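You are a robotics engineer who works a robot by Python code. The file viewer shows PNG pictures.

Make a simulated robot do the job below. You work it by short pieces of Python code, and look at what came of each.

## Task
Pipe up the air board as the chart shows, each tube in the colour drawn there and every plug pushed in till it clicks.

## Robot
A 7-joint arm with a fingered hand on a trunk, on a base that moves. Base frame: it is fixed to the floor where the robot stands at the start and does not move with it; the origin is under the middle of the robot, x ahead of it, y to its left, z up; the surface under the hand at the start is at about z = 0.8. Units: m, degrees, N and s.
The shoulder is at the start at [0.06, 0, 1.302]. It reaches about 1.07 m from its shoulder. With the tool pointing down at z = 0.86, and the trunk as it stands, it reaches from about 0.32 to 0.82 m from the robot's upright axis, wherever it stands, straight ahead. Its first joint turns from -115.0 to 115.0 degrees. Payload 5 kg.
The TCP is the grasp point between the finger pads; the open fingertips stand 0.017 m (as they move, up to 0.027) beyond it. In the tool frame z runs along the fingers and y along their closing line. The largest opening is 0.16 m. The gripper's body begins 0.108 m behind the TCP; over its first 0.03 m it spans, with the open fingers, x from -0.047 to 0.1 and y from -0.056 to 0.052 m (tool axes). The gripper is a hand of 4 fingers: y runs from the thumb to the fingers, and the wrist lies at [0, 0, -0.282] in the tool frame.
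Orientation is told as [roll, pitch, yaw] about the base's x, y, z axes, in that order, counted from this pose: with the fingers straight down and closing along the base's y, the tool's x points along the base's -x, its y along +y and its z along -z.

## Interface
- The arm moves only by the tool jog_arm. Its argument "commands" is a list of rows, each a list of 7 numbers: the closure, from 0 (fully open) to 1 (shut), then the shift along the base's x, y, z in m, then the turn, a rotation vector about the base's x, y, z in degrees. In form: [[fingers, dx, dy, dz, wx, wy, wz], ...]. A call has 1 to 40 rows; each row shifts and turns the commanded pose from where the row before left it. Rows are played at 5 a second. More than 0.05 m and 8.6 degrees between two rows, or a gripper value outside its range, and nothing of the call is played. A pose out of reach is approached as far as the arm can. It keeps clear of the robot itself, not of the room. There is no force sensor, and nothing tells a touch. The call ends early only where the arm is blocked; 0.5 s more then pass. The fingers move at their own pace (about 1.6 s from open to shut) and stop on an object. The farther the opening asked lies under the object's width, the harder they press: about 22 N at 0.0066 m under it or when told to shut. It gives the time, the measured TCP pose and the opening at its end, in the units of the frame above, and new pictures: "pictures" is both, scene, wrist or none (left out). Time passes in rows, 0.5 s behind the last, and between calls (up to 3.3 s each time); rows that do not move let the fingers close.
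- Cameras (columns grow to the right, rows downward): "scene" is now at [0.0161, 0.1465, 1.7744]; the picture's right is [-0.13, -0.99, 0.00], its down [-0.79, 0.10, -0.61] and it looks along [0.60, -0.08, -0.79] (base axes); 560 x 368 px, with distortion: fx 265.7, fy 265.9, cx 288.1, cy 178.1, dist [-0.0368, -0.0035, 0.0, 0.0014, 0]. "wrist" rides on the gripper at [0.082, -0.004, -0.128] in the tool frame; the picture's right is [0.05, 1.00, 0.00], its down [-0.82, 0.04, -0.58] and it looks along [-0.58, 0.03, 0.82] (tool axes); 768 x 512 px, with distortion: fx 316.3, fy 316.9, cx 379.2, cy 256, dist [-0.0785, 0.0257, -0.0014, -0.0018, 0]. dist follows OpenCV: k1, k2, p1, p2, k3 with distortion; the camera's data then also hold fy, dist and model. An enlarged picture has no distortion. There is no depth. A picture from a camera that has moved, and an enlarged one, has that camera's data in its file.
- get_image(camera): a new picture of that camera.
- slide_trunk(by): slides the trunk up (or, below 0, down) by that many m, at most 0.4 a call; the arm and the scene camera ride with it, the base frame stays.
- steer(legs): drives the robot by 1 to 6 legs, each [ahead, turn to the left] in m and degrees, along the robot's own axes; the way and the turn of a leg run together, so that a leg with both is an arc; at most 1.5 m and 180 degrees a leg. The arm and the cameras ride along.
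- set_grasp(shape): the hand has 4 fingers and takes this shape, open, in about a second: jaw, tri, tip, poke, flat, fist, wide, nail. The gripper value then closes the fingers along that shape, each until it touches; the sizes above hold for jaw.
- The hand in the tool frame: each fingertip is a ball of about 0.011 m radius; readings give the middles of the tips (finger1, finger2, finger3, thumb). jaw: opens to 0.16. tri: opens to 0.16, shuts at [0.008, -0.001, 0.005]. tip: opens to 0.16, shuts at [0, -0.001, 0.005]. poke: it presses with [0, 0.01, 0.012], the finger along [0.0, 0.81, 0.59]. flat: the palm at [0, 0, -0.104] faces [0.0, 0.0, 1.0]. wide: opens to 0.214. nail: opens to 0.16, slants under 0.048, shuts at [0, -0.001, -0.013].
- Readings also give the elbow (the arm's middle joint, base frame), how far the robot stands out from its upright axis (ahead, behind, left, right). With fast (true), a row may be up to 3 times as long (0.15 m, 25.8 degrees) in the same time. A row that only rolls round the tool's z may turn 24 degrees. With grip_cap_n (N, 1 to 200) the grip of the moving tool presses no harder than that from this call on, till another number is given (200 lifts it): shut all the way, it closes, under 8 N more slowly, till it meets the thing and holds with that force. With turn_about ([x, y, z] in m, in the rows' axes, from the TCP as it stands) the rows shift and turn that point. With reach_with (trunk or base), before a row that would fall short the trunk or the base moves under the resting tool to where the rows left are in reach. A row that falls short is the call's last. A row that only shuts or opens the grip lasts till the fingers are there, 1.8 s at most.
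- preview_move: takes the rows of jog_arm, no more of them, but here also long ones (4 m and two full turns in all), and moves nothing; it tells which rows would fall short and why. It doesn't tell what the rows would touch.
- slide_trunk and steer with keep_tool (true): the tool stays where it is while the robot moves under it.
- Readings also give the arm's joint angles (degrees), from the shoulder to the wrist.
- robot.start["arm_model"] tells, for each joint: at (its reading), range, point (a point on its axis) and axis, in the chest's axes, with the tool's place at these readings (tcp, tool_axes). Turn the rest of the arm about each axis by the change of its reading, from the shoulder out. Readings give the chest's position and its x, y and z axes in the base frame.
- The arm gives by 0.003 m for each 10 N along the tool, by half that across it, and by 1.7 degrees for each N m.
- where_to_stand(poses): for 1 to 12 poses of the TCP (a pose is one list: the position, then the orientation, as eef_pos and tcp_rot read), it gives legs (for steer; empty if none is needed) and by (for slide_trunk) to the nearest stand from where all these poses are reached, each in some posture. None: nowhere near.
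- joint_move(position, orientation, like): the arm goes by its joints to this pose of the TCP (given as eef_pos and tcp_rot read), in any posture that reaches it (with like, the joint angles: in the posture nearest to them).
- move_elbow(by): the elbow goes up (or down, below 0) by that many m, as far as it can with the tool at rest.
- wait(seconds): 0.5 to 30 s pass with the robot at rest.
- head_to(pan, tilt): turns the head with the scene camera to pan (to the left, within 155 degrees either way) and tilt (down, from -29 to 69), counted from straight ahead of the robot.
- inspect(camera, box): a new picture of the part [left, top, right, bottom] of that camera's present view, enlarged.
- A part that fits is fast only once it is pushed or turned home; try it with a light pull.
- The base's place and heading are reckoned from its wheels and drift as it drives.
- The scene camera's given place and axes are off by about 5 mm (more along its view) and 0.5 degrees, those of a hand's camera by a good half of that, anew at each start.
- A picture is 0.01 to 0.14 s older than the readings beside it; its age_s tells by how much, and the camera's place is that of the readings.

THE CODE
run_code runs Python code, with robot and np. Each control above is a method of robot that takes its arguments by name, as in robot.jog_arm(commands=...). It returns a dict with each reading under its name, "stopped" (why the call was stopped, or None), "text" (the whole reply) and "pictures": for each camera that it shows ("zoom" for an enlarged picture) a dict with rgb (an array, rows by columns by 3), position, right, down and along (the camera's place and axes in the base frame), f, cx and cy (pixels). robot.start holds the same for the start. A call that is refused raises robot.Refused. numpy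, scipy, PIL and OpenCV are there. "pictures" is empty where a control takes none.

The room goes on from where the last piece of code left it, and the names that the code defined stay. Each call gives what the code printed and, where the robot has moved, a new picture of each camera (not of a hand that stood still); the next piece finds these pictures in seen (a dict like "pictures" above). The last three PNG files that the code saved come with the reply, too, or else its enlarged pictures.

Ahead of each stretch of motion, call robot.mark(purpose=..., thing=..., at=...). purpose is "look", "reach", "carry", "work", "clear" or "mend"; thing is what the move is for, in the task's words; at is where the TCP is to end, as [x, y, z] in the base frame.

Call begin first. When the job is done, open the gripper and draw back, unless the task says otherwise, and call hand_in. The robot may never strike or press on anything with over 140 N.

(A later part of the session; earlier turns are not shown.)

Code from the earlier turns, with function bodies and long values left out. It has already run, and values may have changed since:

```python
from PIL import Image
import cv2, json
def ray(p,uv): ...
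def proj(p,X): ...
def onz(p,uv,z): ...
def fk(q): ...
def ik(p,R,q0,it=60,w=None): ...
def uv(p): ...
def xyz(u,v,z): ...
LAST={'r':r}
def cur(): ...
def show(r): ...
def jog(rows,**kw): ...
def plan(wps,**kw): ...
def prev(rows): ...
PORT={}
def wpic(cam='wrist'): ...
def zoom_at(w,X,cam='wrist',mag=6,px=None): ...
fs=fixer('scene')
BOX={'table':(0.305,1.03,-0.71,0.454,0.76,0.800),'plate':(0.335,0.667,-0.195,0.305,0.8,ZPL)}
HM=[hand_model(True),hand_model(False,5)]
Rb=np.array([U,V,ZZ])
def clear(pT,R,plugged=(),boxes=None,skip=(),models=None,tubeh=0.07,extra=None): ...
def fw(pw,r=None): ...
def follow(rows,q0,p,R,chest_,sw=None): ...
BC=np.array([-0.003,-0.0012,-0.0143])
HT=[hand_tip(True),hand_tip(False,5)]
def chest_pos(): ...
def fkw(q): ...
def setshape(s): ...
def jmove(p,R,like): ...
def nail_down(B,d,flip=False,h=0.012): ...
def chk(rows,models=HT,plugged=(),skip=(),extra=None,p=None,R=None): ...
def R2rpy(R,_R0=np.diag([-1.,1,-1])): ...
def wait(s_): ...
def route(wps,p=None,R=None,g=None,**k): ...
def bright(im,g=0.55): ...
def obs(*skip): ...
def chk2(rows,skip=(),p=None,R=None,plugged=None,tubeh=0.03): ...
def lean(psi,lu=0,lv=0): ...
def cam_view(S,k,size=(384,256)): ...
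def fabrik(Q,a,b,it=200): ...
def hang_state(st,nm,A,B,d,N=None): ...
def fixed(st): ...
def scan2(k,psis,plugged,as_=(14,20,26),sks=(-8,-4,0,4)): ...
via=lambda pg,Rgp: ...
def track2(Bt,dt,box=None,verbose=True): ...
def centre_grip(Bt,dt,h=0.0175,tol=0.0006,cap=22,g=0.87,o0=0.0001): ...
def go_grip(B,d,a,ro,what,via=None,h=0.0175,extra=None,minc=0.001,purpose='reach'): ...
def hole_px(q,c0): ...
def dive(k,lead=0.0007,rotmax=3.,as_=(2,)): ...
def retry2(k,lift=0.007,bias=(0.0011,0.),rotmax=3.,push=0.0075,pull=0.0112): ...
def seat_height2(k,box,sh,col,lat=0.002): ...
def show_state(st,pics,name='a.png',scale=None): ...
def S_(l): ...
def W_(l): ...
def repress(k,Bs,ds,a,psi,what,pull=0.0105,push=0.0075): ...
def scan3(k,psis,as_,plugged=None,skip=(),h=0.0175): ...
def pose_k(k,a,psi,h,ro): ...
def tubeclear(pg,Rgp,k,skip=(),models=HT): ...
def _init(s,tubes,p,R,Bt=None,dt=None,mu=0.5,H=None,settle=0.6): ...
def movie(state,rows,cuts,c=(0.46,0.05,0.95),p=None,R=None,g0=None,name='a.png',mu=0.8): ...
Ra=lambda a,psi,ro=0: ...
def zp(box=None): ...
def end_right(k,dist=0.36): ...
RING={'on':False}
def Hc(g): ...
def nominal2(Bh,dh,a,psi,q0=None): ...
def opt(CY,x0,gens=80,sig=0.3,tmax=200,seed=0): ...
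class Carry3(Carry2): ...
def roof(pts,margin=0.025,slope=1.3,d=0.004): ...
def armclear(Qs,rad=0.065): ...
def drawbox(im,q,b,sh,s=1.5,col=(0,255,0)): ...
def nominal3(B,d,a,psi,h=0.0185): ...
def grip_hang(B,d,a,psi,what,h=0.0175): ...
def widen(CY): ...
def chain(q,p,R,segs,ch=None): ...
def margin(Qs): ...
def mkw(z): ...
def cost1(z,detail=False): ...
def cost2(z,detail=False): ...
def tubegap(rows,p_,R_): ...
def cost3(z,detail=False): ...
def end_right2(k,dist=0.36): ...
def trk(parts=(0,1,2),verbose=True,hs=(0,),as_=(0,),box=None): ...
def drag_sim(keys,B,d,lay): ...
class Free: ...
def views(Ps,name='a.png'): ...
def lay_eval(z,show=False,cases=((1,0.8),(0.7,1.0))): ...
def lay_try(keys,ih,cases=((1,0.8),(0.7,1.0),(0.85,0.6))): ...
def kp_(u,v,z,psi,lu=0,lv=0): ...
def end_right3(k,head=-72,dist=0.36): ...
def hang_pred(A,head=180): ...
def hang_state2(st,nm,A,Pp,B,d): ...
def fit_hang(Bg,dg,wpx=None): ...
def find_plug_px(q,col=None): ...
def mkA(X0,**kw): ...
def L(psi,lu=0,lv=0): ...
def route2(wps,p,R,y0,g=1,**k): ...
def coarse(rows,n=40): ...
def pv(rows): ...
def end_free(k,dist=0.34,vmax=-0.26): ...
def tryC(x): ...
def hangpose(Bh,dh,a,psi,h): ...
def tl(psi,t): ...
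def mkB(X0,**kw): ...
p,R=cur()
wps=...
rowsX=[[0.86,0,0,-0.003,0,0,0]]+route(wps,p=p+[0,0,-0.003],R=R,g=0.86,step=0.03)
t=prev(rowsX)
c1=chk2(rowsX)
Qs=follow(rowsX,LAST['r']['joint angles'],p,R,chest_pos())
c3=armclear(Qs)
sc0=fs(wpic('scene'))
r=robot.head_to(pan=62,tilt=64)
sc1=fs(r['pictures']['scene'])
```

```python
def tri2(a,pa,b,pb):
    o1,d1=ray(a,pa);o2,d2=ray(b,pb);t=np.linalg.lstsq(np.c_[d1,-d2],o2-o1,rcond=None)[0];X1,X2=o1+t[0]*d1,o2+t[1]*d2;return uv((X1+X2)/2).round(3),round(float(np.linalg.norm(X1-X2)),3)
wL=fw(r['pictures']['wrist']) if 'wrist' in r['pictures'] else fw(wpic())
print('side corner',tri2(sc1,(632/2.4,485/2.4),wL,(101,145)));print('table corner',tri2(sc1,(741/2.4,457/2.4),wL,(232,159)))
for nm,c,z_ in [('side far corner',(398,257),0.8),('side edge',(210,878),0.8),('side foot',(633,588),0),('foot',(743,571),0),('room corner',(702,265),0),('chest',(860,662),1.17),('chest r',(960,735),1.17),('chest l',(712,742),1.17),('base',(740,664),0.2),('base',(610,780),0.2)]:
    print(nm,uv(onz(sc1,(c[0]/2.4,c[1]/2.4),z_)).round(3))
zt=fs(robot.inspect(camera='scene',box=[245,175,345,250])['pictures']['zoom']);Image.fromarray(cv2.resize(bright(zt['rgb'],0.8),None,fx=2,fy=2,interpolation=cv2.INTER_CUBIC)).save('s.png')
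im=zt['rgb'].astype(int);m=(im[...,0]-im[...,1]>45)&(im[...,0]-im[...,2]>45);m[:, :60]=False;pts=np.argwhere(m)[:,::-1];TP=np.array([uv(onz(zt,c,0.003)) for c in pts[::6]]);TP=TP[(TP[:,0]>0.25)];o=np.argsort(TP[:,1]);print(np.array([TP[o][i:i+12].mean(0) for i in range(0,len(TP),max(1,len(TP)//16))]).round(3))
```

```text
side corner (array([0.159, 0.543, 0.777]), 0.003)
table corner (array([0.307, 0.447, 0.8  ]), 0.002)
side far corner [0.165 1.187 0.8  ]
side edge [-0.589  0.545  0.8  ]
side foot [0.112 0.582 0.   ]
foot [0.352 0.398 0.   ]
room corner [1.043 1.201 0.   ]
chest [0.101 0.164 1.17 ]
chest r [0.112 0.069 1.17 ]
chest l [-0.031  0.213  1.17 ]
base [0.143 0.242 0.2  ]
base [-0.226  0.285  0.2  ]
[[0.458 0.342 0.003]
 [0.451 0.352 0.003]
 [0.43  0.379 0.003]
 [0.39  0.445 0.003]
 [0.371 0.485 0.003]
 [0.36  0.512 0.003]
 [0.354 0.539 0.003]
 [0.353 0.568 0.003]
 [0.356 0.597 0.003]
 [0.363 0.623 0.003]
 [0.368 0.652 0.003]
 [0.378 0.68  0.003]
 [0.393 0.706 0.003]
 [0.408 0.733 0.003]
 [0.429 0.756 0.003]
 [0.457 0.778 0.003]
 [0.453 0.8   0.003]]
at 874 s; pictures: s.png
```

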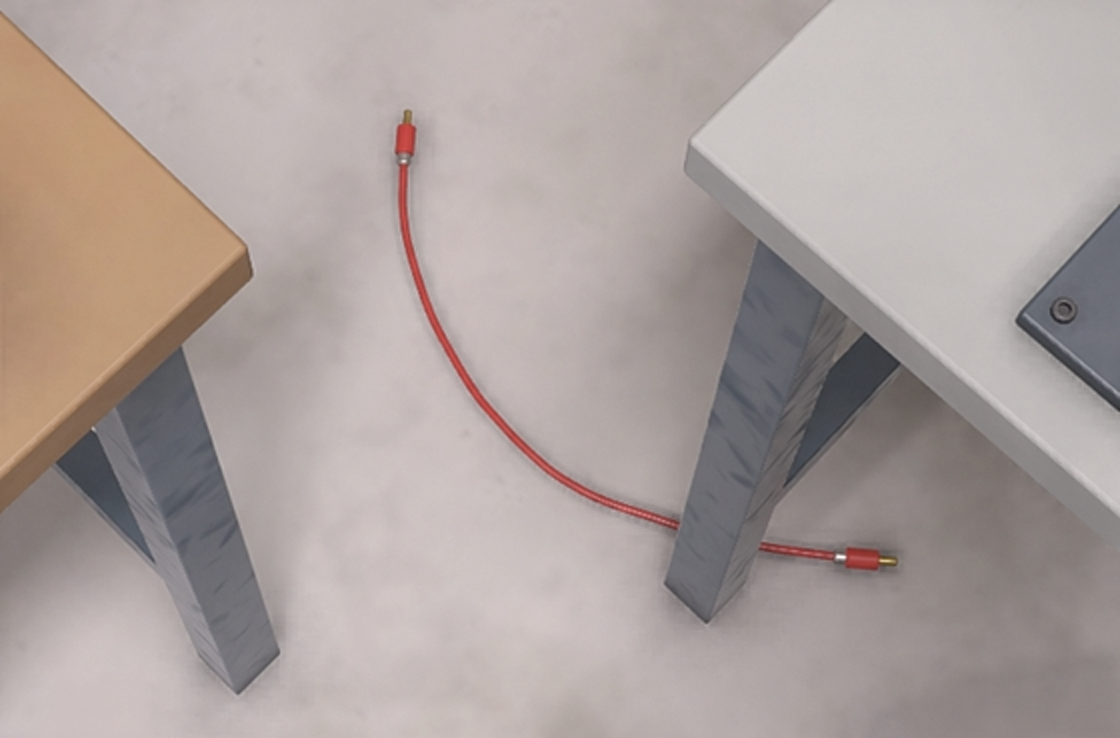

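```python
Z2=lambda c:(c[0]/2,c[1]/2)
for nm,cs in (('side leg',[(238,695),(280,656),(198,658)]),('leg',[(708,624),(665,587),(745,588)])): print(nm,[uv(onz(zt,Z2(c),0)).round(3).tolist() for c in cs])
for z_ in (0.1,0.15,0.2,0.25): print(z_,(proj(zt,xyz(0.39,0.40,z_))*2).round(0))
tubeF=np.array([uv(onz(zt,Z2(c),0.003)) for c in [(406,124),(404,160),(403,200),(412,262),(432,320),(462,375),(505,430),(555,475),(610,503),(678,527),(762,547),(836,557),(880,561)]]);print(tubeF.round(3),np.cumsum(np.linalg.norm(np.diff(tubeF,axis=0),axis=1)).round(3))
LOW={'table':BOX['table'],'leg':[0.35,0.392,0.395,0.437,0,0.77],'rail':[0.39,0.95,0.40,0.432,0.1,0.25],'apron':[0.35,0.98,0.395,0.437,0.70,0.77],'side':[-0.9,0.165,0.54,1.2,0.74,0.80],'sleg':[0.075,0.125,0.575,0.625,0,0.77],'srail':[0.08,0.12,0.62,1.15,0.1,0.25],'board':[0.335,0.667,-0.191,0.309,0.8,1.07]}
def bodyclear(q,ch,g=0.8,boxes=LOW):
    p_,R_,ps,ax=fk(np.array(q[:7],float));P=np.array([uv(a+ch) for a in ps]);T=uv(p_+ch);Ru=Rb@R_
    parts={'upper':(P[1]+np.outer(np.linspace(0,1,10),P[3]-P[1]),np.full(10,0.075)),'fore':(P[3]+np.outer(np.linspace(0,1,12),P[5]-P[3]),np.linspace(0.07,0.05,12)),'wrist':(P[5]+np.outer(np.linspace(0,0.6,6),T-P[5]),np.full(6,0.058))}
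    for n,S_h in HM[0].items(): parts[n]=(T+S_h[:,:3]@Ru.T,S_h[:,3])
    for n,S_h in HM[1].items(): parts[n+'2']=(T+S_h[:,:3]@Ru.T,S_h[:,3])
    best=(9,)
    for n,(C,r_) in parts.items():
        for k_,b in boxes.items():
            lo=np.array(b[0::2],float);hi=np.array(b[1::2],float);s_=(np.linalg.norm(np.maximum(np.maximum(lo-C,C-hi),0),axis=1)-r_).min()
            if s_<best[0]: best=(round(s_,3),n,k_)
    return best,P[3]
ch=chest_pos();q0=np.array(LAST['r']['joint angles']);pD=xyz(0.115,0.35,1.08);RD=lean(-102)
for j3 in (5,15,25):
    qD,ok=ik(pD-ch,RD,[-87+j3*0.9,8,j3,118,-j3*0.3,55,60]);print(qD.round(0),ok,bodyclear(qD,ch)[1].round(2),min(bodyclear(qD,ch-[0,0,dz])[0] for dz in np.arange(0,0.85,0.02)))
```

```text
side leg [[0.101, 0.586, 0.0], [0.138, 0.584, 0.0], [0.1, 0.622, 0.0]]
leg [[0.35, 0.392, 0.0], [0.349, 0.43, 0.0], [0.386, 0.391, 0.0]]
0.1 [753. 536.]
0.15 [760. 515.]
0.2 [768. 494.]
0.25 [777. 471.]
[[0.47  0.792 0.003]
 [0.449 0.773 0.003]
 [0.426 0.752 0.003]
 [0.397 0.714 0.003]
 [0.376 0.674 0.003]
 [0.361 0.631 0.003]
 [0.353 0.582 0.003]
 [0.354 0.535 0.003]
 [0.365 0.495 0.003]
 [0.385 0.45  0.003]
 [0.414 0.4   0.003]
 [0.443 0.36  0.003]
 [0.462 0.337 0.003]] [0.028 0.059 0.107 0.153 0.198 0.247 0.294 0.336 0.384 0.442 0.492 0.522]
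[-85.   9.   3. 134. -12.  43.  71.] True [0.02 0.1  1.65] (np.float64(0.052), 'f12', 'table')
[-76.   9.  12. 134. -14.  43.  73.] True [0.03 0.09 1.65] (np.float64(0.052), 'f12', 'table')
[-67.  10.  22. 134. -17.  43.  76.] True [0.04 0.09 1.65] (np.float64(0.052), 'f12', 'table')
at 874 s; pictures: none, as the robot has not moved
```

```python
LOW.update(leg=[0.348,0.388,0.39,0.431,0,0.77],rail=[0.388,0.95,0.395,0.428,0.17,0.27],sleg=[0.098,0.14,0.582,0.624,0,0.77],srail=[0.10,0.138,0.62,1.15,0.17,0.27],apron=[0.35,0.98,0.39,0.431,0.70,0.77])
p,R=cur();pD=xyz(0.12,0.355,1.07);RD=lean(-103)
rowsP=route([(xyz(0.27,0.41,1.07),lean(-110),0.8),(pD,RD,0.8)],step=0.04);prev(rowsP)
Qs=follow(rowsP,q0,p,R,ch);qD=Qs[-1][:7];print(qD.round(0),bodyclear(qD,ch),min(bodyclear(qD,ch-[0,0,dz])[0] for dz in np.arange(0,0.85,0.02)))
PF=np.array([0.3635,0.638]);RF=lean(-106)
for dz in (0.8,0.85):
  for qs,nm in ((qD,'as is'),(ik(pD-ch,RD,[-85,9,3,134,-12,43,71])[0],'elbow up')):
    c2=ch-[0,0,dz];p2=pD-[0,0,dz]
    rowsO=route([(xyz(0.24,0.51,0.16),lean(-105),0.8),(xyz(*PF,0.07),RF,0.85),(xyz(*PF,-0.003),RF,0.85)],p=p2,R=RD,g=0.8,step=0.035)
    Q2=follow(rowsO,qs,p2,RD,c2);print(dz,nm,Q2[-1].round(0),[int(bodyclear(q_,c2)[0][0]*1e3) for q_ in Q2],bodyclear(Q2[-1],c2))
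```

```text
11 rows: every row is in reach
fingertips at the last pose, as now bent (base frame): [[0.125, 0.415, 1.082], [0.033, 0.377, 1.063], [0.133, 0.355, 1.085], [-0.022, 0.372, 1.066]]
[-27.  24.  67. 133. -47.  49. 101.] ((np.float64(0.09), 'f12', 'board'), array([0.1513, 0.0679, 1.6214])) (np.float64(0.047), 'f12', 'table')
0.8 as is [-65.  90.  38.  38. -64.  72.  69.   1.] [66, 44, 26, 12, 5, 8, 3, 25, 19, 6, -4, -8, -8, -5, -1, 1] ((np.float64(0.001), 'fore', 'leg'), array([0.2311, 0.3051, 0.4453]))
0.8 elbow up [-77.  86.  -0.  38. -18.  66.  57.   1.] [84, 65, 47, 30, 24, 8, 3, 25, 48, 54, 46, 39, 33, 32, 32, 32] ((np.float64(0.032), 'fore', 'leg'), array([0.1844, 0.3391, 0.4651]))
0.85 as is [-63.  84.  39.  45. -65.  73.  70.   1.] [67, 48, 35, 24, 15, -1, 21, 24, 10, -2, -7, -10, -9, -7, -6] ((np.float64(-0.006), 'fore', 'leg'), array([0.2419, 0.2971, 0.4374]))
0.85 elbow up [-77.  79.  -0.  45. -18.  66.  57.   1.] [82, 60, 41, 24, 15, -1, 21, 45, 56, 48, 40, 34, 33, 32, 32] ((np.float64(0.032), 'fore', 'leg'), array([0.1836, 0.3377, 0.462 ]))
at 874 s; pictures: scene, wrist
```

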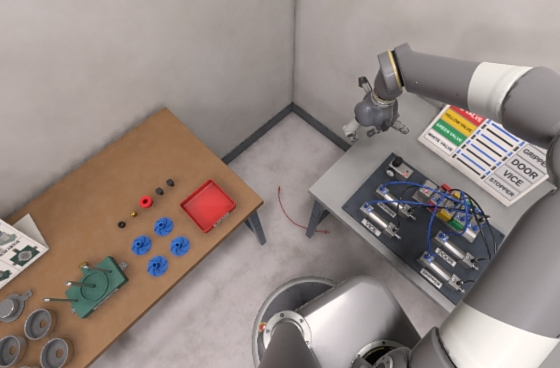

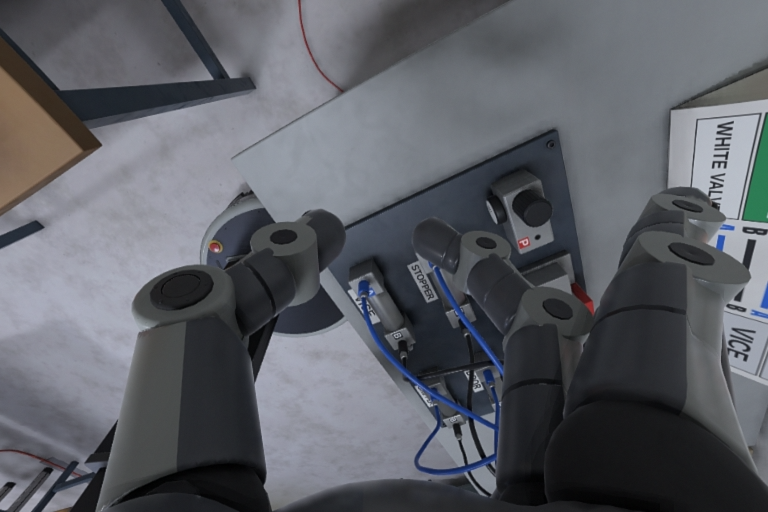

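```python
RD=lean(-65);pD=xyz(0.125,0.345,1.07)
for j3 in (-10,0,10):
    qD,ok=ik(pD-ch,RD,[-87+j3*0.9,8,j3,130,-j3*0.3-10,45,30]);print(qD.round(0),ok,bodyclear(qD,ch),min(bodyclear(qD,ch-[0,0,dz])[0] for dz in np.arange(0,0.85,0.02)))
    c2=ch-[0,0,0.8];p2=pD-[0,0,0.8]
    rowsO=route([(xyz(0.225,0.50,0.17),lean(-62),0.8),(xyz(0.32,0.61,0.10),lean(-90),0.85),(xyz(*PF,0.06),RF,0.85),(xyz(*PF,-0.003),RF,0.85)],p=p2,R=RD,g=0.8,step=0.035)
    Q2=follow(rowsO,qD,p2,RD,c2);print(Q2[-1].round(0),[int(bodyclear(q_,c2)[0][0]*1e3) for q_ in Q2])
qD,ok=ik(pD-ch,RD,[-92,8,-6,130,-8,45,30]);print(qD.round(0))
for t_ in np.linspace(0,1,9):
    q_=(1-t_)*q0+t_*qD;p_,R_,ps=fkw(q_);print(uv(p_).round(2),R2rpy(R_).round(0),bodyclear(q_,ch),round(clear(uv(p_),R_,models=HT,extra=obs())[0],3))
```

```text
[-95.  10. -10. 134.  -7.  41.  29.] True ((np.float64(0.095), 'f32', 'board'), array([0.0156, 0.1088, 1.649 ])) (np.float64(0.044), 'f32', 'table')
[-83.  87. -18.  38.   3.  67.  50.   1.] [81, 66, 51, 46, 25, 12, 26, 50, 60, 69, 70, 65, 57, 51, 49, 48]
[-87.  10.  -1. 134. -10.  41.  32.] True ((np.float64(0.095), 'f32', 'board'), array([0.0251, 0.1048, 1.6492])) (np.float64(0.044), 'f32', 'table')
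[-81.  86. -11.  38.  -5.  66.  53.   1.] [81, 66, 51, 46, 25, 12, 26, 50, 60, 69, 65, 57, 50, 44, 43, 42]
[-78.  10.   9. 134. -13.  41.  34.] True ((np.float64(0.095), 'f32', 'board'), array([0.0347, 0.1009, 1.649 ])) (np.float64(0.044), 'f32', 'table')
[-79.  86.  -4.  38. -13.  66.  55.   1.] [81, 66, 51, 46, 25, 12, 26, 50, 60, 61, 56, 49, 42, 37, 36, 36]
[-92.  10.  -6. 134.  -9.  41.  30.]
[0.47 0.39 1.05] [   1.    5. -102.] ((np.float64(-0.01), 'f32', 'board'), array([0.2834, 0.0675, 1.5171])) 0.141
[0.41 0.4  1.04] [  2.   1. -91.] ((np.float64(0.013), 'f32', 'board'), array([0.2543, 0.1026, 1.5388])) 0.146
[0.35 0.41 1.04] [  2.  -2. -82.] ((np.float64(0.035), 'f32', 'board'), array([0.2201, 0.1296, 1.5593])) 0.16
[0.31 0.4  1.04] [  2.  -4. -75.] ((np.float64(0.046), 'f32', 'board'), array([0.1827, 0.1477, 1.5786])) 0.161
[0.26 0.39 1.04] [  1.  -5. -68.] ((np.float64(0.048), 'f3', 'board'), array([0.1442, 0.1566, 1.5964])) 0.166
[0.23 0.38 1.05] [  1.  -5. -62.] ((np.float64(0.051), 'f3', 'board'), array([0.1067, 0.1562, 1.6126])) 0.177
[0.19 0.37 1.05] [  1.  -4. -56.] ((np.float64(0.059), 'f32', 'board'), array([0.0722, 0.1471, 1.6269])) 0.192
[0.16 0.36 1.06] [  0.  -3. -51.] ((np.float64(0.073), 'f32', 'board'), array([0.0426, 0.1303, 1.6391])) 0.21
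[0.12 0.35 1.07] [ -0.  -0. -47.] ((np.float64(0.095), 'f32', 'board'), array([0.0196, 0.1071, 1.6491])) 0.23
at 874 s; pictures: none, as the robot has not moved
```

```python
robot.mark(purpose='mend',thing='red tube on the floor',at=list(map(float,xyz(*PF,0.0))))
try:
    r=jmove(pD,RD,qD)
    q1=np.array(r['joint angles']);print(bodyclear(q1,chest_pos()),min(bodyclear(q1,chest_pos()-[0,0,dz])[0] for dz in np.arange(0,0.85,0.02)));print(r['text'])
except robot.Refused as e: print('refused',e)
```

```text
t 877.7 stop None uvz [0.1259 0.3453 1.0679] rot [-0.2, 0.2, -47.1] open 0.0304 q [-89.0, 10.4, -3.8, 134.4, -9.1, 41.0, 30.6] chest [-0.0757, -0.0, 1.2767]
((np.float64(0.094), 'f32', 'board'), array([0.0229, 0.1066, 1.6502])) (np.float64(0.044), 'f32', 'table')
clock: 877.7
eef_pos: [0.013, 0.3673, 1.0679]
tcp_rot: [-0.2, 0.2, -47.1]
opening: 0.0304
shape: tip
fingertips: [[0.029, 0.1216, -0.012], [-0.0002, 0.0263, 0.0069], [-0.0298, 0.1245, -0.0149], [0.0001, -0.0286, 0.0042]]
joint angles: [-89.0, 10.4, -3.8, 134.4, -9.1, 41.0, 30.6]
elbow: [-0.0118, 0.1079, 1.6487]
trunk travel left (down, up): [-0.885, 0.105]
robot x, y, heading: [-0.0756, 0.0037, 0.0]
stands out: [0.302, 0.302, 0.489, 0.345]
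chest position: [-0.0757, -0.0, 1.2767]
chest axes: [[1.0, 0.0012, -0.0003], [-0.0012, 1.0, -0.0003], [0.0003, 0.0003, 1.0]]
head pan, tilt: [62.1, 64.0]
at 878 s; pictures: scene, wrist
```

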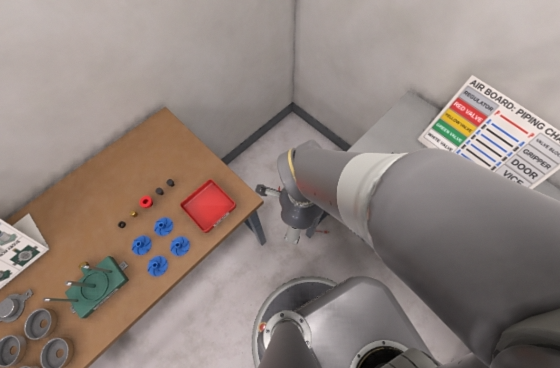

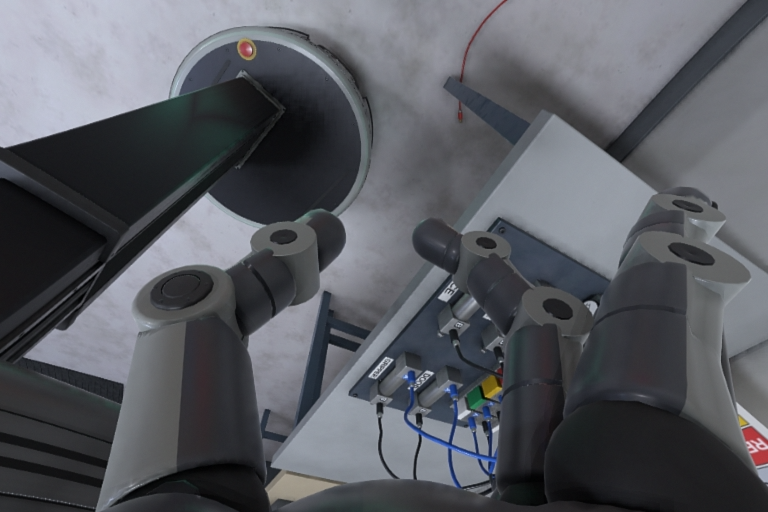

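```python
w=fw(wpic());ax0=np.array([-0.0756,0.0037])
for z_ in (0.15,0.2,0.25,0.3,0.35):
    print(z_,[round(float(np.linalg.norm(onz(w,c,z_)[:2]-ax0)),3) for c in [(171,92),(200,42),(255,26),(330,55),(366,110),(360,195)]])
r=robot.slide_trunk(by=-0.4);LAST['r']=r;show(r);print(r['stopped'])
w=fw(wpic());Image.fromarray(w['rgb']).save('w.png')
```

```text
0.15 [0.346, 0.326, 0.302, 0.292, 0.291, 0.323]
0.2 [0.321, 0.312, 0.3, 0.298, 0.295, 0.312]
0.25 [0.297, 0.301, 0.299, 0.303, 0.3, 0.302]
0.3 [0.275, 0.291, 0.299, 0.309, 0.305, 0.294]
0.35 [0.255, 0.282, 0.299, 0.315, 0.311, 0.288]
t 882.9 stop None uvz [0.1257 0.3444 0.6708] rot [-0.2, 0.1, -47.1] open 0.0304 q [-89.7, 10.5, -4.5, 134.4, -8.8, 40.9, 30.4] chest [-0.0764, 0.0007, 0.8785]
None
at 883 s; pictures: scene, wrist, w.png
```

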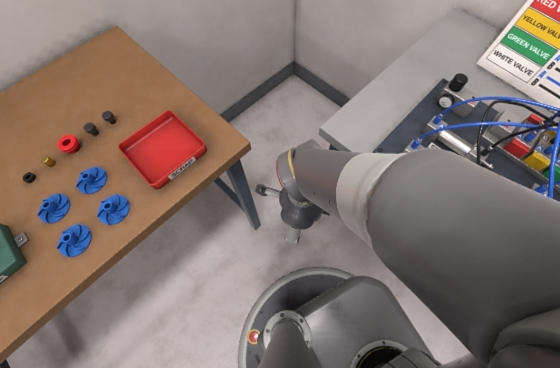

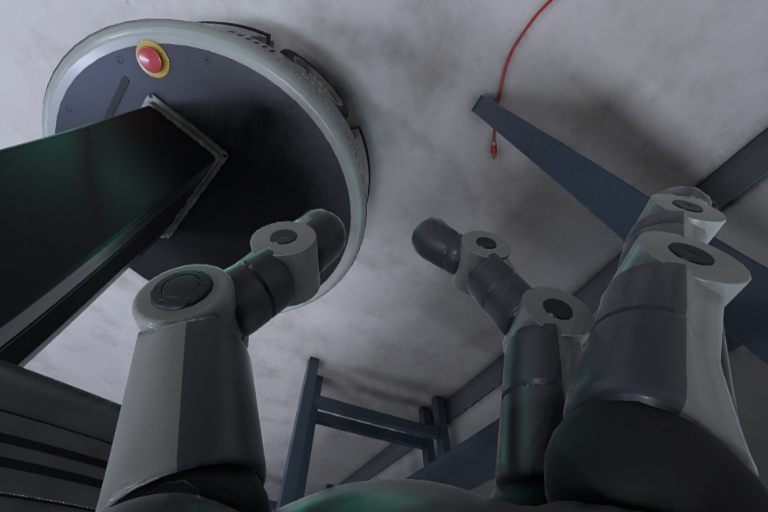

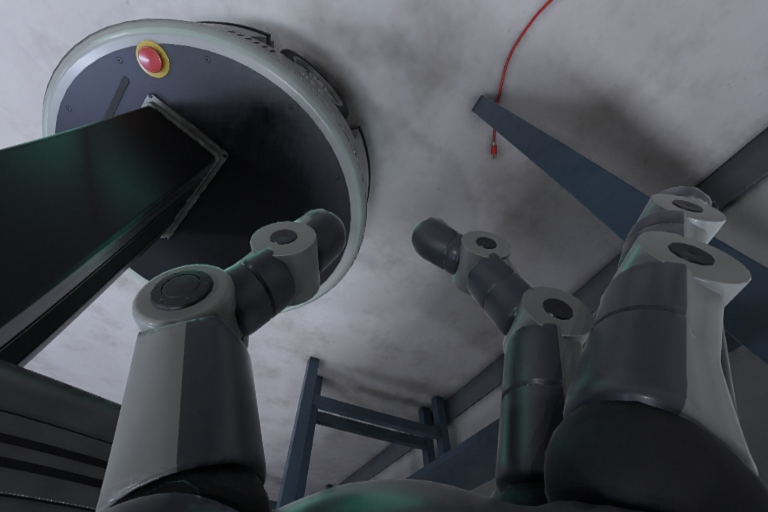

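```python
r=robot.slide_trunk(by=-0.4);LAST['r']=r;show(r);print(r['stopped'])
p,R=cur();ch=chest_pos();q1=np.array(r['joint angles'])
for w1,ps in (((0.225,0.50),-62),((0.215,0.50),-50),((0.21,0.505),-45),((0.20,0.50),-55)):
    wpsO=[(xyz(*w1,0.18),lean(ps),0.8),(xyz(0.31,0.615,0.11),lean(-85),0.8),(xyz(*PF,0.07),RF,0.8)]
    rowsO=route(wpsO,step=0.035);Q2=follow(rowsO,q1,p,R,ch);o=[bodyclear(q_,ch)[0] for q_ in Q2];print(w1,ps,[int(c[0]*1e3) for c in o],min(o),Q2[-1].round(0))
prev(rowsO+[[0.8,0,0,-0.04,0,0,0],[0.8,0,0,-0.035,0,0,0]])
```

```text
t 888.9 stop None uvz [0.1251 0.3446 0.2709] rot [-0.2, 0.1, -47.1] open 0.0304 q [-89.7, 10.6, -4.5, 134.5, -8.8, 40.8, 30.4] chest [-0.0765, 0.0002, 0.4776]
None
(0.225, 0.5) -62 [80, 65, 50, 45, 27, 14, 22, 42, 58, 59, 66, 69, 62, 53, 47] (np.float64(0.014), 'cam2', 'sleg') [-83.  77. -14.  46.  -3.  68.  50.   1.]
(0.215, 0.5) -50 [83, 73, 67, 57, 33, 10, -1, 19, 47, 56, 63, 65, 70, 63, 54, 49] (np.float64(-0.001), 'cam', 'sleg') [-83.  77. -15.  46.  -2.  68.  50.   1.]
(0.21, 0.505) -45 [84, 76, 75, 56, 31, 6, -8, 15, 44, 55, 62, 64, 69, 64, 55, 49] (np.float64(-0.008), 'cam2', 'sleg') [-83.  77. -15.  46.  -2.  68.  50.   1.]
(0.2, 0.5) -55 [84, 75, 68, 47, 21, -4, -3, 21, 48, 54, 64, 70, 62, 53, 48] (np.float64(-0.004), 'cam2', 'sleg') [-83.  77. -14.  46.  -2.  68.  50.   1.]
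17 rows: every row is in reach
fingertips at the last pose, as now bent (base frame): [[0.269, 0.754, 0.007], [0.176, 0.721, -0.013], [0.275, 0.694, 0.01], [0.121, 0.719, -0.01]]
at 889 s; pictures: scene, wrist
```

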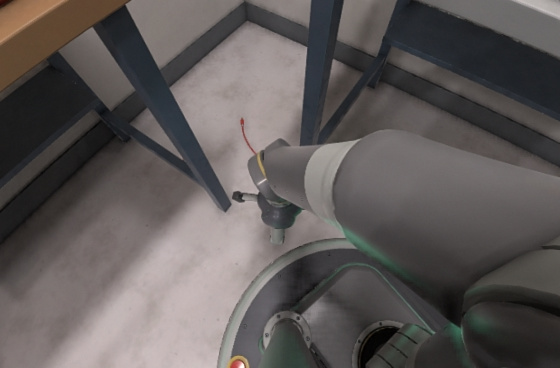

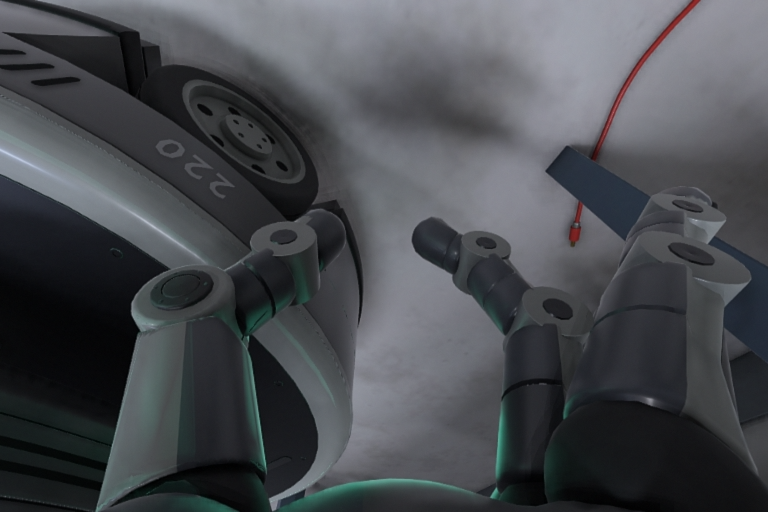

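```python
best=[]
for w0 in ((0.185,0.42),(0.2,0.41)):
 for w1 in ((0.24,0.49),(0.25,0.49),(0.26,0.495)):
  for ps in (-60,-50,-42):
    wpsO=[(xyz(*w0,0.24),lean(ps),0.8),(xyz(*w1,0.19),lean(ps),0.8),(xyz(0.315,0.595,0.12),lean(ps-18),0.8),(xyz(*PF,0.07),RF,0.8)]
    rowsO=route(wpsO,step=0.03);Q2=follow(rowsO,q1,p,R,ch);o=[bodyclear(q_,ch)[0] for q_ in Q2];best.append((min(o),w0,w1,ps,len(rowsO)))
best.sort(reverse=True);print(best[:5])
```

```text
[((np.float64(0.039), 'cam2', 'sleg'), (0.185, 0.42), (0.26, 0.495), -42, 20), ((np.float64(0.039), 'cam', 'sleg'), (0.185, 0.42), (0.26, 0.495), -50, 18), ((np.float64(0.038), 'cam', 'sleg'), (0.2, 0.41), (0.26, 0.495), -42, 20), ((np.float64(0.037), 'f32', 'leg'), (0.2, 0.41), (0.26, 0.495), -50, 18), ((np.float64(0.036), 'f32', 'leg'), (0.185, 0.42), (0.26, 0.495), -60, 17)]
at 889 s; pictures: none, as the robot has not moved
```

```python
wpsO=[(xyz(0.185,0.42,0.24),lean(-52),0.8),(xyz(0.26,0.495,0.19),lean(-50),0.8),(xyz(0.315,0.595,0.12),lean(-68),0.8),(xyz(*PF,0.07),RF,0.8)]
rowsO=route(wpsO,step=0.03);t=prev(rowsO)
if 'every row' in t:
    r=jog(rowsO[:10],grip_cap_n=12);c=bodyclear(r['joint angles'],chest_pos());print(c)
    Q2=follow(rowsO[10:],r['joint angles'],*cur(),chest_pos());cm=min(bodyclear(q_,chest_pos())[0] for q_ in Q2);print(cm)
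    if not r['stopped'] and cm[0]>0.02:
        r=jog(rowsO[10:],grip_cap_n=12);print(bodyclear(r['joint angles'],chest_pos()))
        if not r['stopped']: setshape('nail')
```

```text
18 rows: every row is in reach
fingertips at the last pose, as now bent (base frame): [[0.269, 0.754, 0.081], [0.175, 0.721, 0.062], [0.274, 0.694, 0.084], [0.12, 0.718, 0.065]]
t 891.3 stop None uvz [0.2865 0.5419 0.1572] rot [-0.4, -0.3, -36.7] open 0.0304 q [-80.0, 49.5, -1.8, 87.4, -11.5, 50.6, 11.0] chest [-0.0765, 0.0003, 0.4776]
((np.float64(0.056), 'fore', 'leg'), array([0.1356, 0.2871, 0.6989]))
(np.float64(0.045), 'fore', 'leg')
t 893.5 stop None uvz [0.3635 0.6385 0.0681] rot [0.3, 0.0, -88.2] open 0.0304 q [-82.3, 77.0, -13.0, 46.5, -3.8, 67.6, 50.9] chest [-0.0765, 0.0003, 0.4776]
((np.float64(0.047), 'fore', 'leg'), array([0.1596, 0.3489, 0.5272]))
at 894 s; pictures: scene, wrist
```

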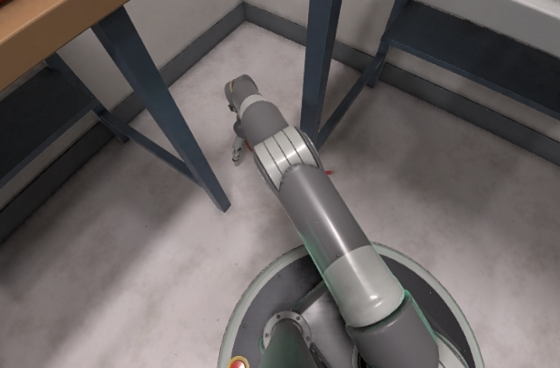

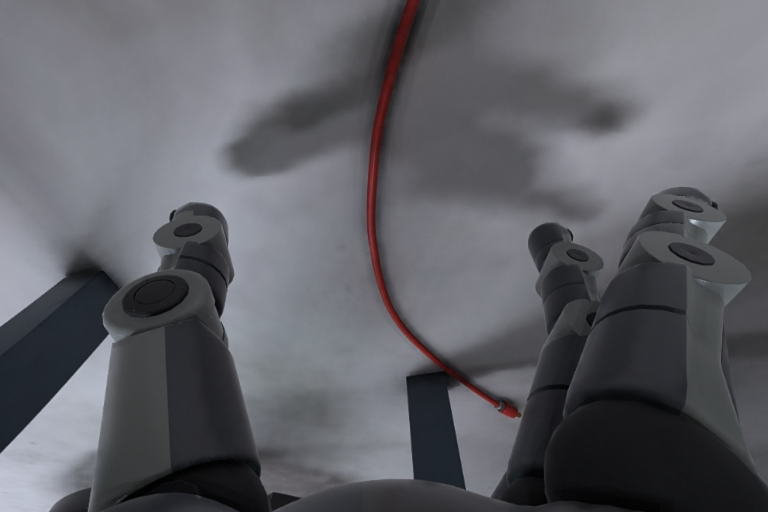

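```python
def red_line(q,z=0.003,y0=0,y1=None,step=8):
    im=q['rgb'].astype(float);sat=np.clip(im[...,0]-0.5*(im[...,1]+im[...,2]),0,None);out=[]
    for y in range(y0,y1 or im.shape[0],step):
        m=sat[y]>max(18,0.5*sat[y].max())
        if m.sum()<3 or sat[y].max()<30: continue
        xs=np.where(m)[0];X=onz(q,(0.5*(xs.min()+xs.max()),y),z);out.append(np.r_[uv(X),(xs.max()-xs.min()+1)*((X-q['position'])@q['along'])/q['f']])
    return np.array(out)
w=fw(wpic());q=fw(zoom_at(w,xyz(*PF,0.003),mag=3));Image.fromarray(bright(q['rgb'],0.75)).save('z.png')
Ln=red_line(q,step=24);print(Ln.round(4))
print('foot',uv(onz(w,(406,377),0)),uv(onz(w,(447,372),0)),'side',uv(onz(w,(105,272),0)))
c=np.polyfit(Ln[:,1],Ln[:,0],2);vp=0.638;up=np.polyval(c,vp);hd=90-np.degrees(np.arctan(np.polyval(np.polyder(c),vp)));print(up,hd)
```

```text
[[0.3793 0.6869 0.003  0.0056]
 [0.3773 0.6832 0.003  0.0057]
 [0.3754 0.6793 0.003  0.0057]
 [0.3736 0.6753 0.003  0.0056]
 [0.3717 0.6711 0.003  0.0055]
 [0.3698 0.6669 0.003  0.0056]
 [0.3681 0.6624 0.003  0.0057]
 [0.3665 0.6578 0.003  0.0055]
 [0.3649 0.6531 0.003  0.0056]
 [0.3632 0.6482 0.003  0.0057]
 [0.3615 0.6431 0.003  0.0054]
 [0.3599 0.6378 0.003  0.0057]
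 [0.3582 0.6324 0.003  0.0056]
 [0.3564 0.6268 0.003  0.0054]
 [0.3548 0.6209 0.003  0.0053]
 [0.3532 0.6149 0.003  0.0054]
 [0.3519 0.6085 0.003  0.0055]
 [0.3508 0.6018 0.003  0.0053]
 [0.3498 0.5949 0.003  0.0054]
 [0.3491 0.5877 0.003  0.0055]
 [0.3484 0.5801 0.003  0.0054]
 [0.3476 0.5723 0.003  0.0055]]
foot [0.3432 0.4238 0.    ] [0.3861 0.4219 0.    ] side [0.132  0.6182 0.    ]
0.35963080896404653 72.95711476277442
at 894 s; pictures: z.png
```

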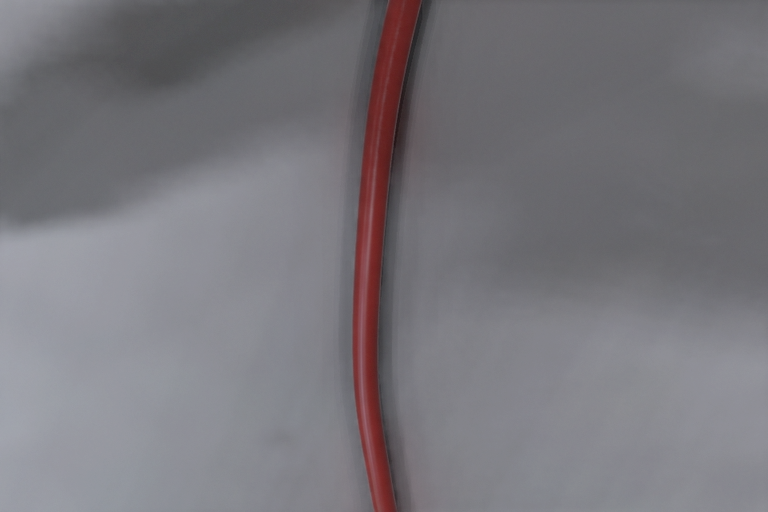

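```python
dF=xyz(np.cos(np.radians(hd)),np.sin(np.radians(hd)),0);PtF=xyz(up,vp,0.003)
pnF,RnF=nail_down(PtF,dF,False,h=0);pnF[2]=-0.0038;print(uv(pnF),BC)
rows=[[0.89]+r_[1:] for r_ in route([(pnF+[0,0,0.022],RnF,0.89)],step=0.007)];t=prev(rows+[[1,0,0,-0.024,0,0,0]])
if 'every row' in t:
    r=jog(rows,grip_cap_n=12)
    if r['opening']>0.022: wait(0.5)
    print(LAST['r']['opening'],LAST['r']['fingertips'],bodyclear(LAST['r']['joint angles'],chest_pos()))
    w=fw(wpic());q=fw(zoom_at(w,PtF+[0,0,0.008],mag=4));Ln=red_line(q,step=24);c=np.polyfit(Ln[:,1],Ln[:,0],2);print(np.polyval(c,vp),Ln[:,3].mean())
    im=bright(q['rgb'],0.75).copy();cv2.circle(im,tuple(int(v) for v in proj(q,PtF)),4,(0,255,0),-1);Image.fromarray(im).save('z.png')
```

```text
[ 0.3617  0.6405 -0.0038] [-0.003  -0.0012 -0.0143]
10 rows: every row is in reach
fingertips at the last pose, as now bent (base frame): [[0.267, 0.754, 0.007], [0.235, 0.723, -0.012], [0.272, 0.694, 0.01], [0.056, 0.719, -0.01]]
t 896.7 stop None uvz [0.3618 0.6417 0.0192] rot [0.0, -0.1, -88.8] open 0.0365 q [-81.8, 83.6, -12.6, 40.4, -3.3, 67.0, 52.7] chest [-0.0765, 0.0003, 0.4776]
0.02 [[0.0304, 0.1206, -0.011], [-0.0006, 0.0174, -0.0123], [-0.0298, 0.1245, -0.0149], [-0.0002, -0.0248, -0.0141]] ((np.float64(0.047), 'fore', 'leg'), array([0.1637, 0.3503, 0.4825]))
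0.36120684786642077 0.005648164264420556
at 897 s; pictures: scene, wrist, z.png
```

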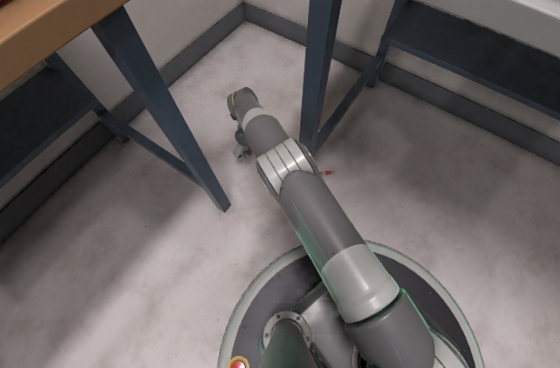

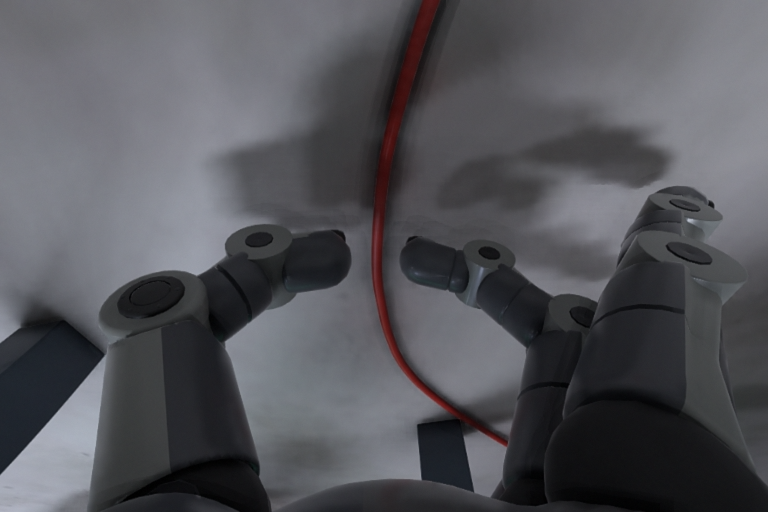

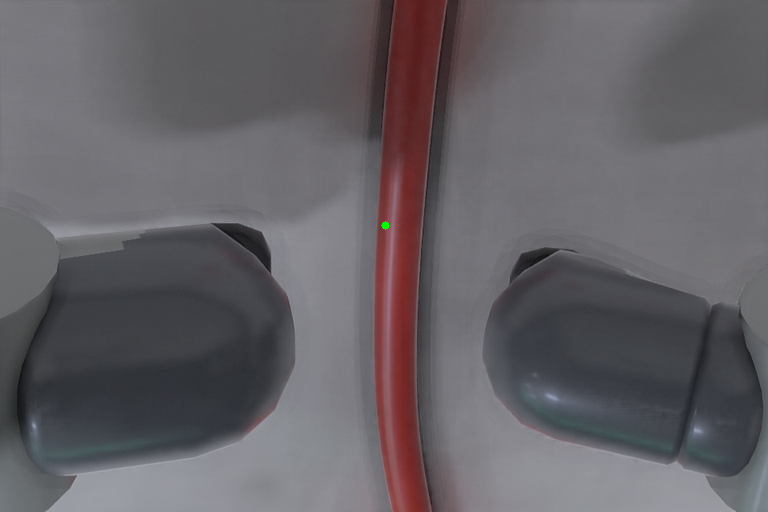

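```python
PtF=xyz(0.3612,0.638,0.003);pnF,RnF=nail_down(PtF,dF,False,h=0);pnF[2]=-0.0042
g=0.89;rows=plan([(pnF+[0,0,0.008],RnF,g),(pnF,RnF,g)],step=0.009);rows=[[g]+r_[1:] for r_ in rows]+[[g,0,0,0,0,0,0],[1,0,0,0,0,0,0],[1,0,0,0,0,0,0]]
r=jog(rows,grip_cap_n=5)
if r['opening']>0.009: r=jog([[1,0,0,0,0,0,0]]*2,grip_cap_n=5)
print(np.array(r['fingertips'])[[1,3]].tolist())
w=fw(wpic());q1_=fw(zoom_at(w,PtF+[0,0,0.008],mag=5));Image.fromarray(bright(q1_['rgb'],0.75)).save('z.png')
r=jog([[1,0,0,0.008,0,0,0]]*4,grip_cap_n=5)
w=fw(wpic());q=fw(zoom_at(w,cur()[0]+[0,0,0.012],mag=4));Image.fromarray(bright(q['rgb'],0.75)).save('a.png');print(np.array(r['fingertips'])[[1,3]].tolist())
```

```text
t 899.4 stop None uvz [ 0.3641  0.639  -0.0009] rot [0.1, 0.0, -88.8] open 0.0054 q [-81.2, 86.9, -12.6, 36.9, -3.4, 67.0, 52.9] chest [-0.0765, 0.0001, 0.4776]
[[-0.0002, 0.0131, -0.0122], [-0.0001, -0.0141, -0.014]]
t 901.2 stop None uvz [0.3634 0.6402 0.0268] rot [0.0, -0.1, -88.8] open 0.0 q [-81.7, 82.5, -12.5, 41.4, -3.5, 67.1, 52.5] chest [-0.0765, 0.0003, 0.4776]
[[0.0, 0.0089, -0.0109], [-0.0002, -0.0119, -0.013]]
at 902 s; pictures: scene, wrist, z.png, a.png
```

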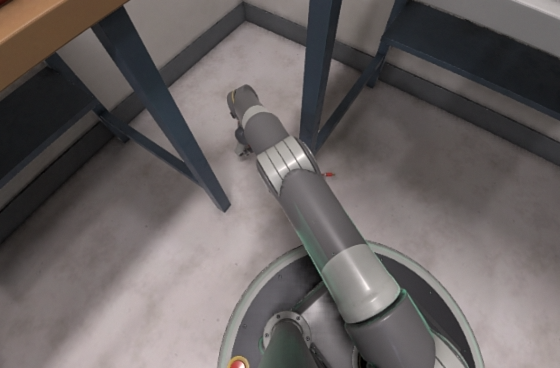

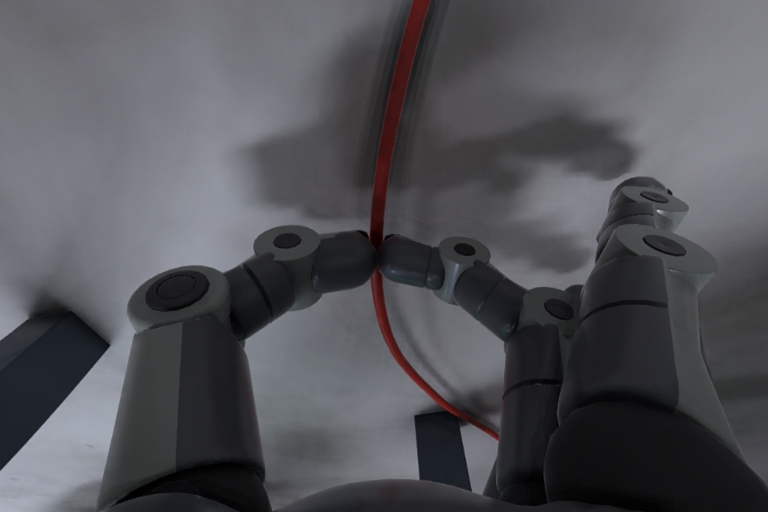

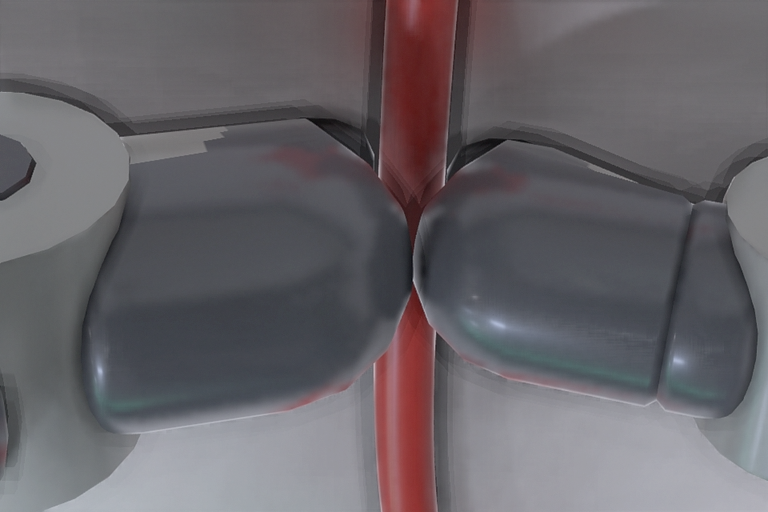

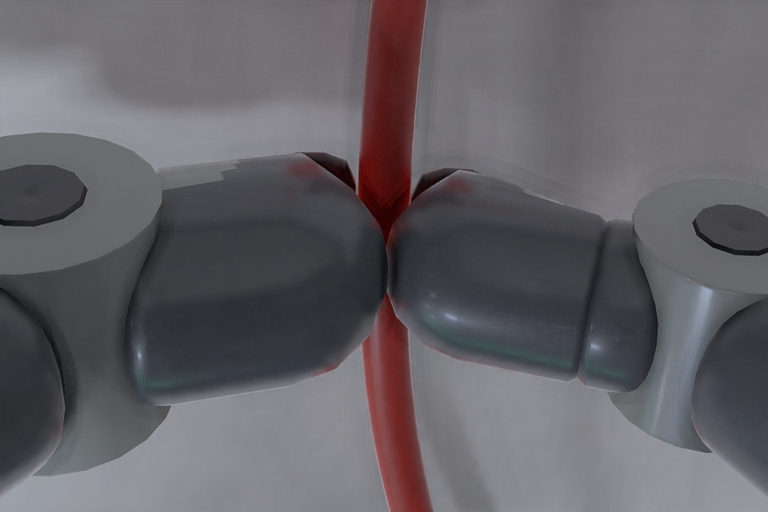

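```python
p,R=cur();ch=chest_pos();q1=np.array(LAST['r']['joint angles'])
wpsU=[(xyz(0.368,0.645,0.12),lean(-105),1),(xyz(0.362,0.64,0.25),lean(-98),1),(xyz(0.335,0.615,0.335),lean(-80),1)]
rowsU=route(wpsU,g=1,step=0.022)
wpsR=[(xyz(0.30,0.565,0.345),lean(-62),1),(xyz(0.26,0.495,0.35),lean(-52),1),(xyz(0.19,0.415,0.36),lean(-45),1),(xyz(0.135,0.345,0.37),lean(-38),1)]
rowsRt=route(wpsR,p=wpsU[-1][0],R=wpsU[-1][1],g=1,step=0.025)
Q2=follow(rowsU+rowsRt,q1,p,R,ch);o=[bodyclear(q_,ch)[0] for q_ in Q2];print([int(c[0]*1e3) for c in o],min(o),Q2[-1].round(0))
print(min(bodyclear(Q2[-1],ch+[0,0,dz])[0] for dz in np.arange(0,0.85,0.02)))
ok=pv(rowsU+rowsRt)
if ok and min(o[:len(rowsU)])[0]>0.025:
    robot.mark(purpose='mend',thing='red tube: lift it from the floor back onto the table',at=list(map(float,xyz(0.41,-0.40,0.81))))
    r=jog(rowsU,grip_cap_n=8)
```

```text
[45, 45, 45, 46, 46, 46, 47, 48, 49, 49, 49, 49, 50, 52, 55, 55, 55, 57, 57, 57, 48, 42, 39, 42, 50, 56, 58, 66, 78, 94, 103] (np.float64(0.039), 'cam', 'sleg') [-86.  -0.  -2. 128. -16.  60.  -2.   1.]
(np.float64(0.06), 'f32', 'table')
31 every row is in reach
t 906.0 stop None uvz [0.3343 0.6146 0.3362] rot [-0.3, 0.4, -62.4] open 0.0 q [-84.0, 48.9, -11.9, 59.5, -15.1, 86.0, 20.5] chest [-0.0757, 0.0012, 0.4749]
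at 906 s; pictures: scene, wrist
```

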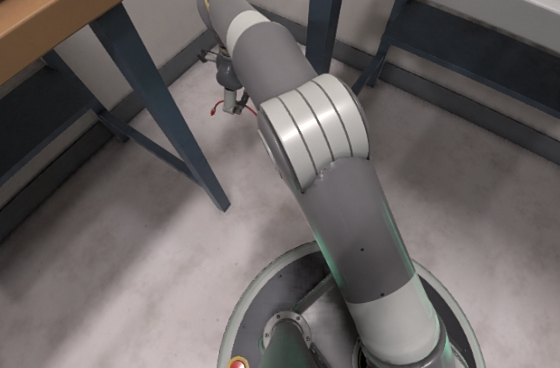

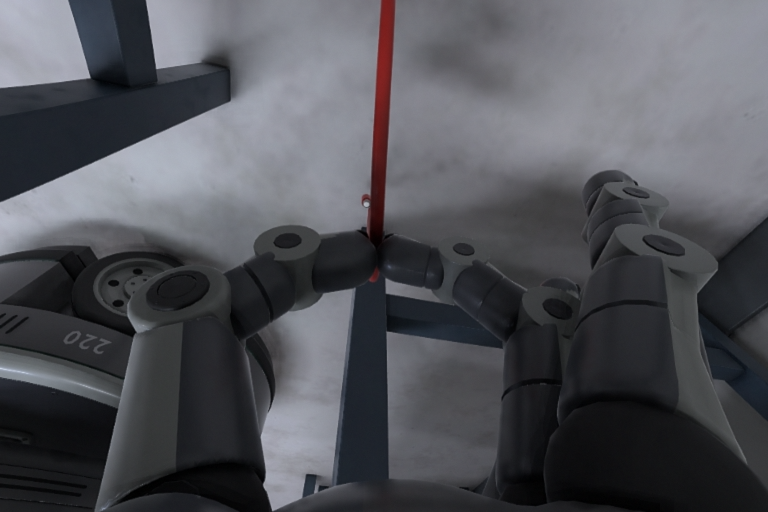

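```python
wpsR=[(xyz(0.30,0.565,0.35),lean(-64),1),(xyz(0.26,0.495,0.355),lean(-56),1),(xyz(0.195,0.41,0.365),lean(-50),1),(xyz(0.135,0.335,0.375),lean(-42),1)]
rowsRt=route(wpsR,g=1,step=0.022);p,R=cur()
Q2=follow(rowsRt,LAST['r']['joint angles'],p,R,ch);o=[bodyclear(q_,ch)[0] for q_ in Q2];print(min(o),min(bodyclear(Q2[-1],ch+[0,0,dz])[0] for dz in np.arange(0,0.85,0.02)))
t=prev(rowsRt)
if 'every row' in t and min(o)[0]>0.025:
    r=jog(rowsRt,grip_cap_n=8);print(min(bodyclear(r['joint angles'],ch+[0,0,dz])[0] for dz in np.arange(0,0.85,0.02)))
```

```text
(np.float64(0.041), 'cam2', 'sleg') (np.float64(0.054), 'f32', 'table')
17 rows: every row is in reach
fingertips at the last pose, as now bent (base frame): [[0.039, 0.465, 0.372], [0.029, 0.369, 0.386], [0.094, 0.441, 0.372], [0.02, 0.348, 0.388]]
t 911.9 stop None uvz [0.1357 0.334  0.3746] rot [0.2, -0.3, -23.6] open 0.0 q [-87.2, -2.1, -3.6, 129.6, -16.9, 61.4, 1.1] chest [-0.0758, 0.0015, 0.4759]
(np.float64(0.055), 'f32', 'table')
at 912 s; pictures: scene, wrist
```

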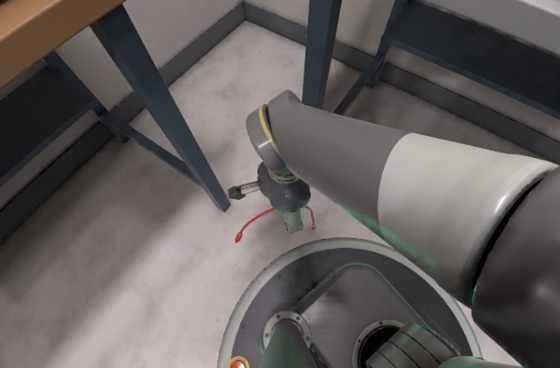

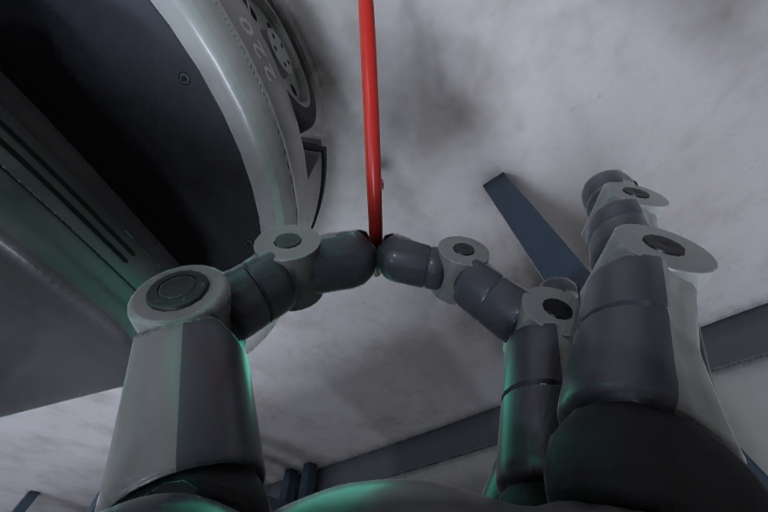

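```python
sc=fs(wpic('scene'));print(uv(onz(sc,(238,239),0.28)),uv(onz(sc,(314,229),0.08)))
r=robot.slide_trunk(by=0.4);LAST['r']=r;show(r)
if not r['stopped']:
    r=robot.slide_trunk(by=0.4);LAST['r']=r;show(r)
print(r['stopped'])
```

```text
[0.0264 0.4066 0.28  ] [0.2069 0.2721 0.08  ]
t 918.7 stop None uvz [0.136  0.3351 0.7739] rot [0.1, -0.3, -23.6] open 0.0 q [-89.8, -1.9, -6.2, 129.5, -17.0, 61.3, 1.1] chest [-0.0751, 0.0008, 0.8762]
t 924.3 stop None uvz [0.1358 0.3339 1.1738] rot [0.0, -0.2, -23.8] open 0.0 q [-86.4, -2.2, -2.9, 129.4, -17.0, 61.8, 0.8] chest [-0.0752, 0.0019, 1.2731]
None
at 924 s; pictures: scene, wrist
```

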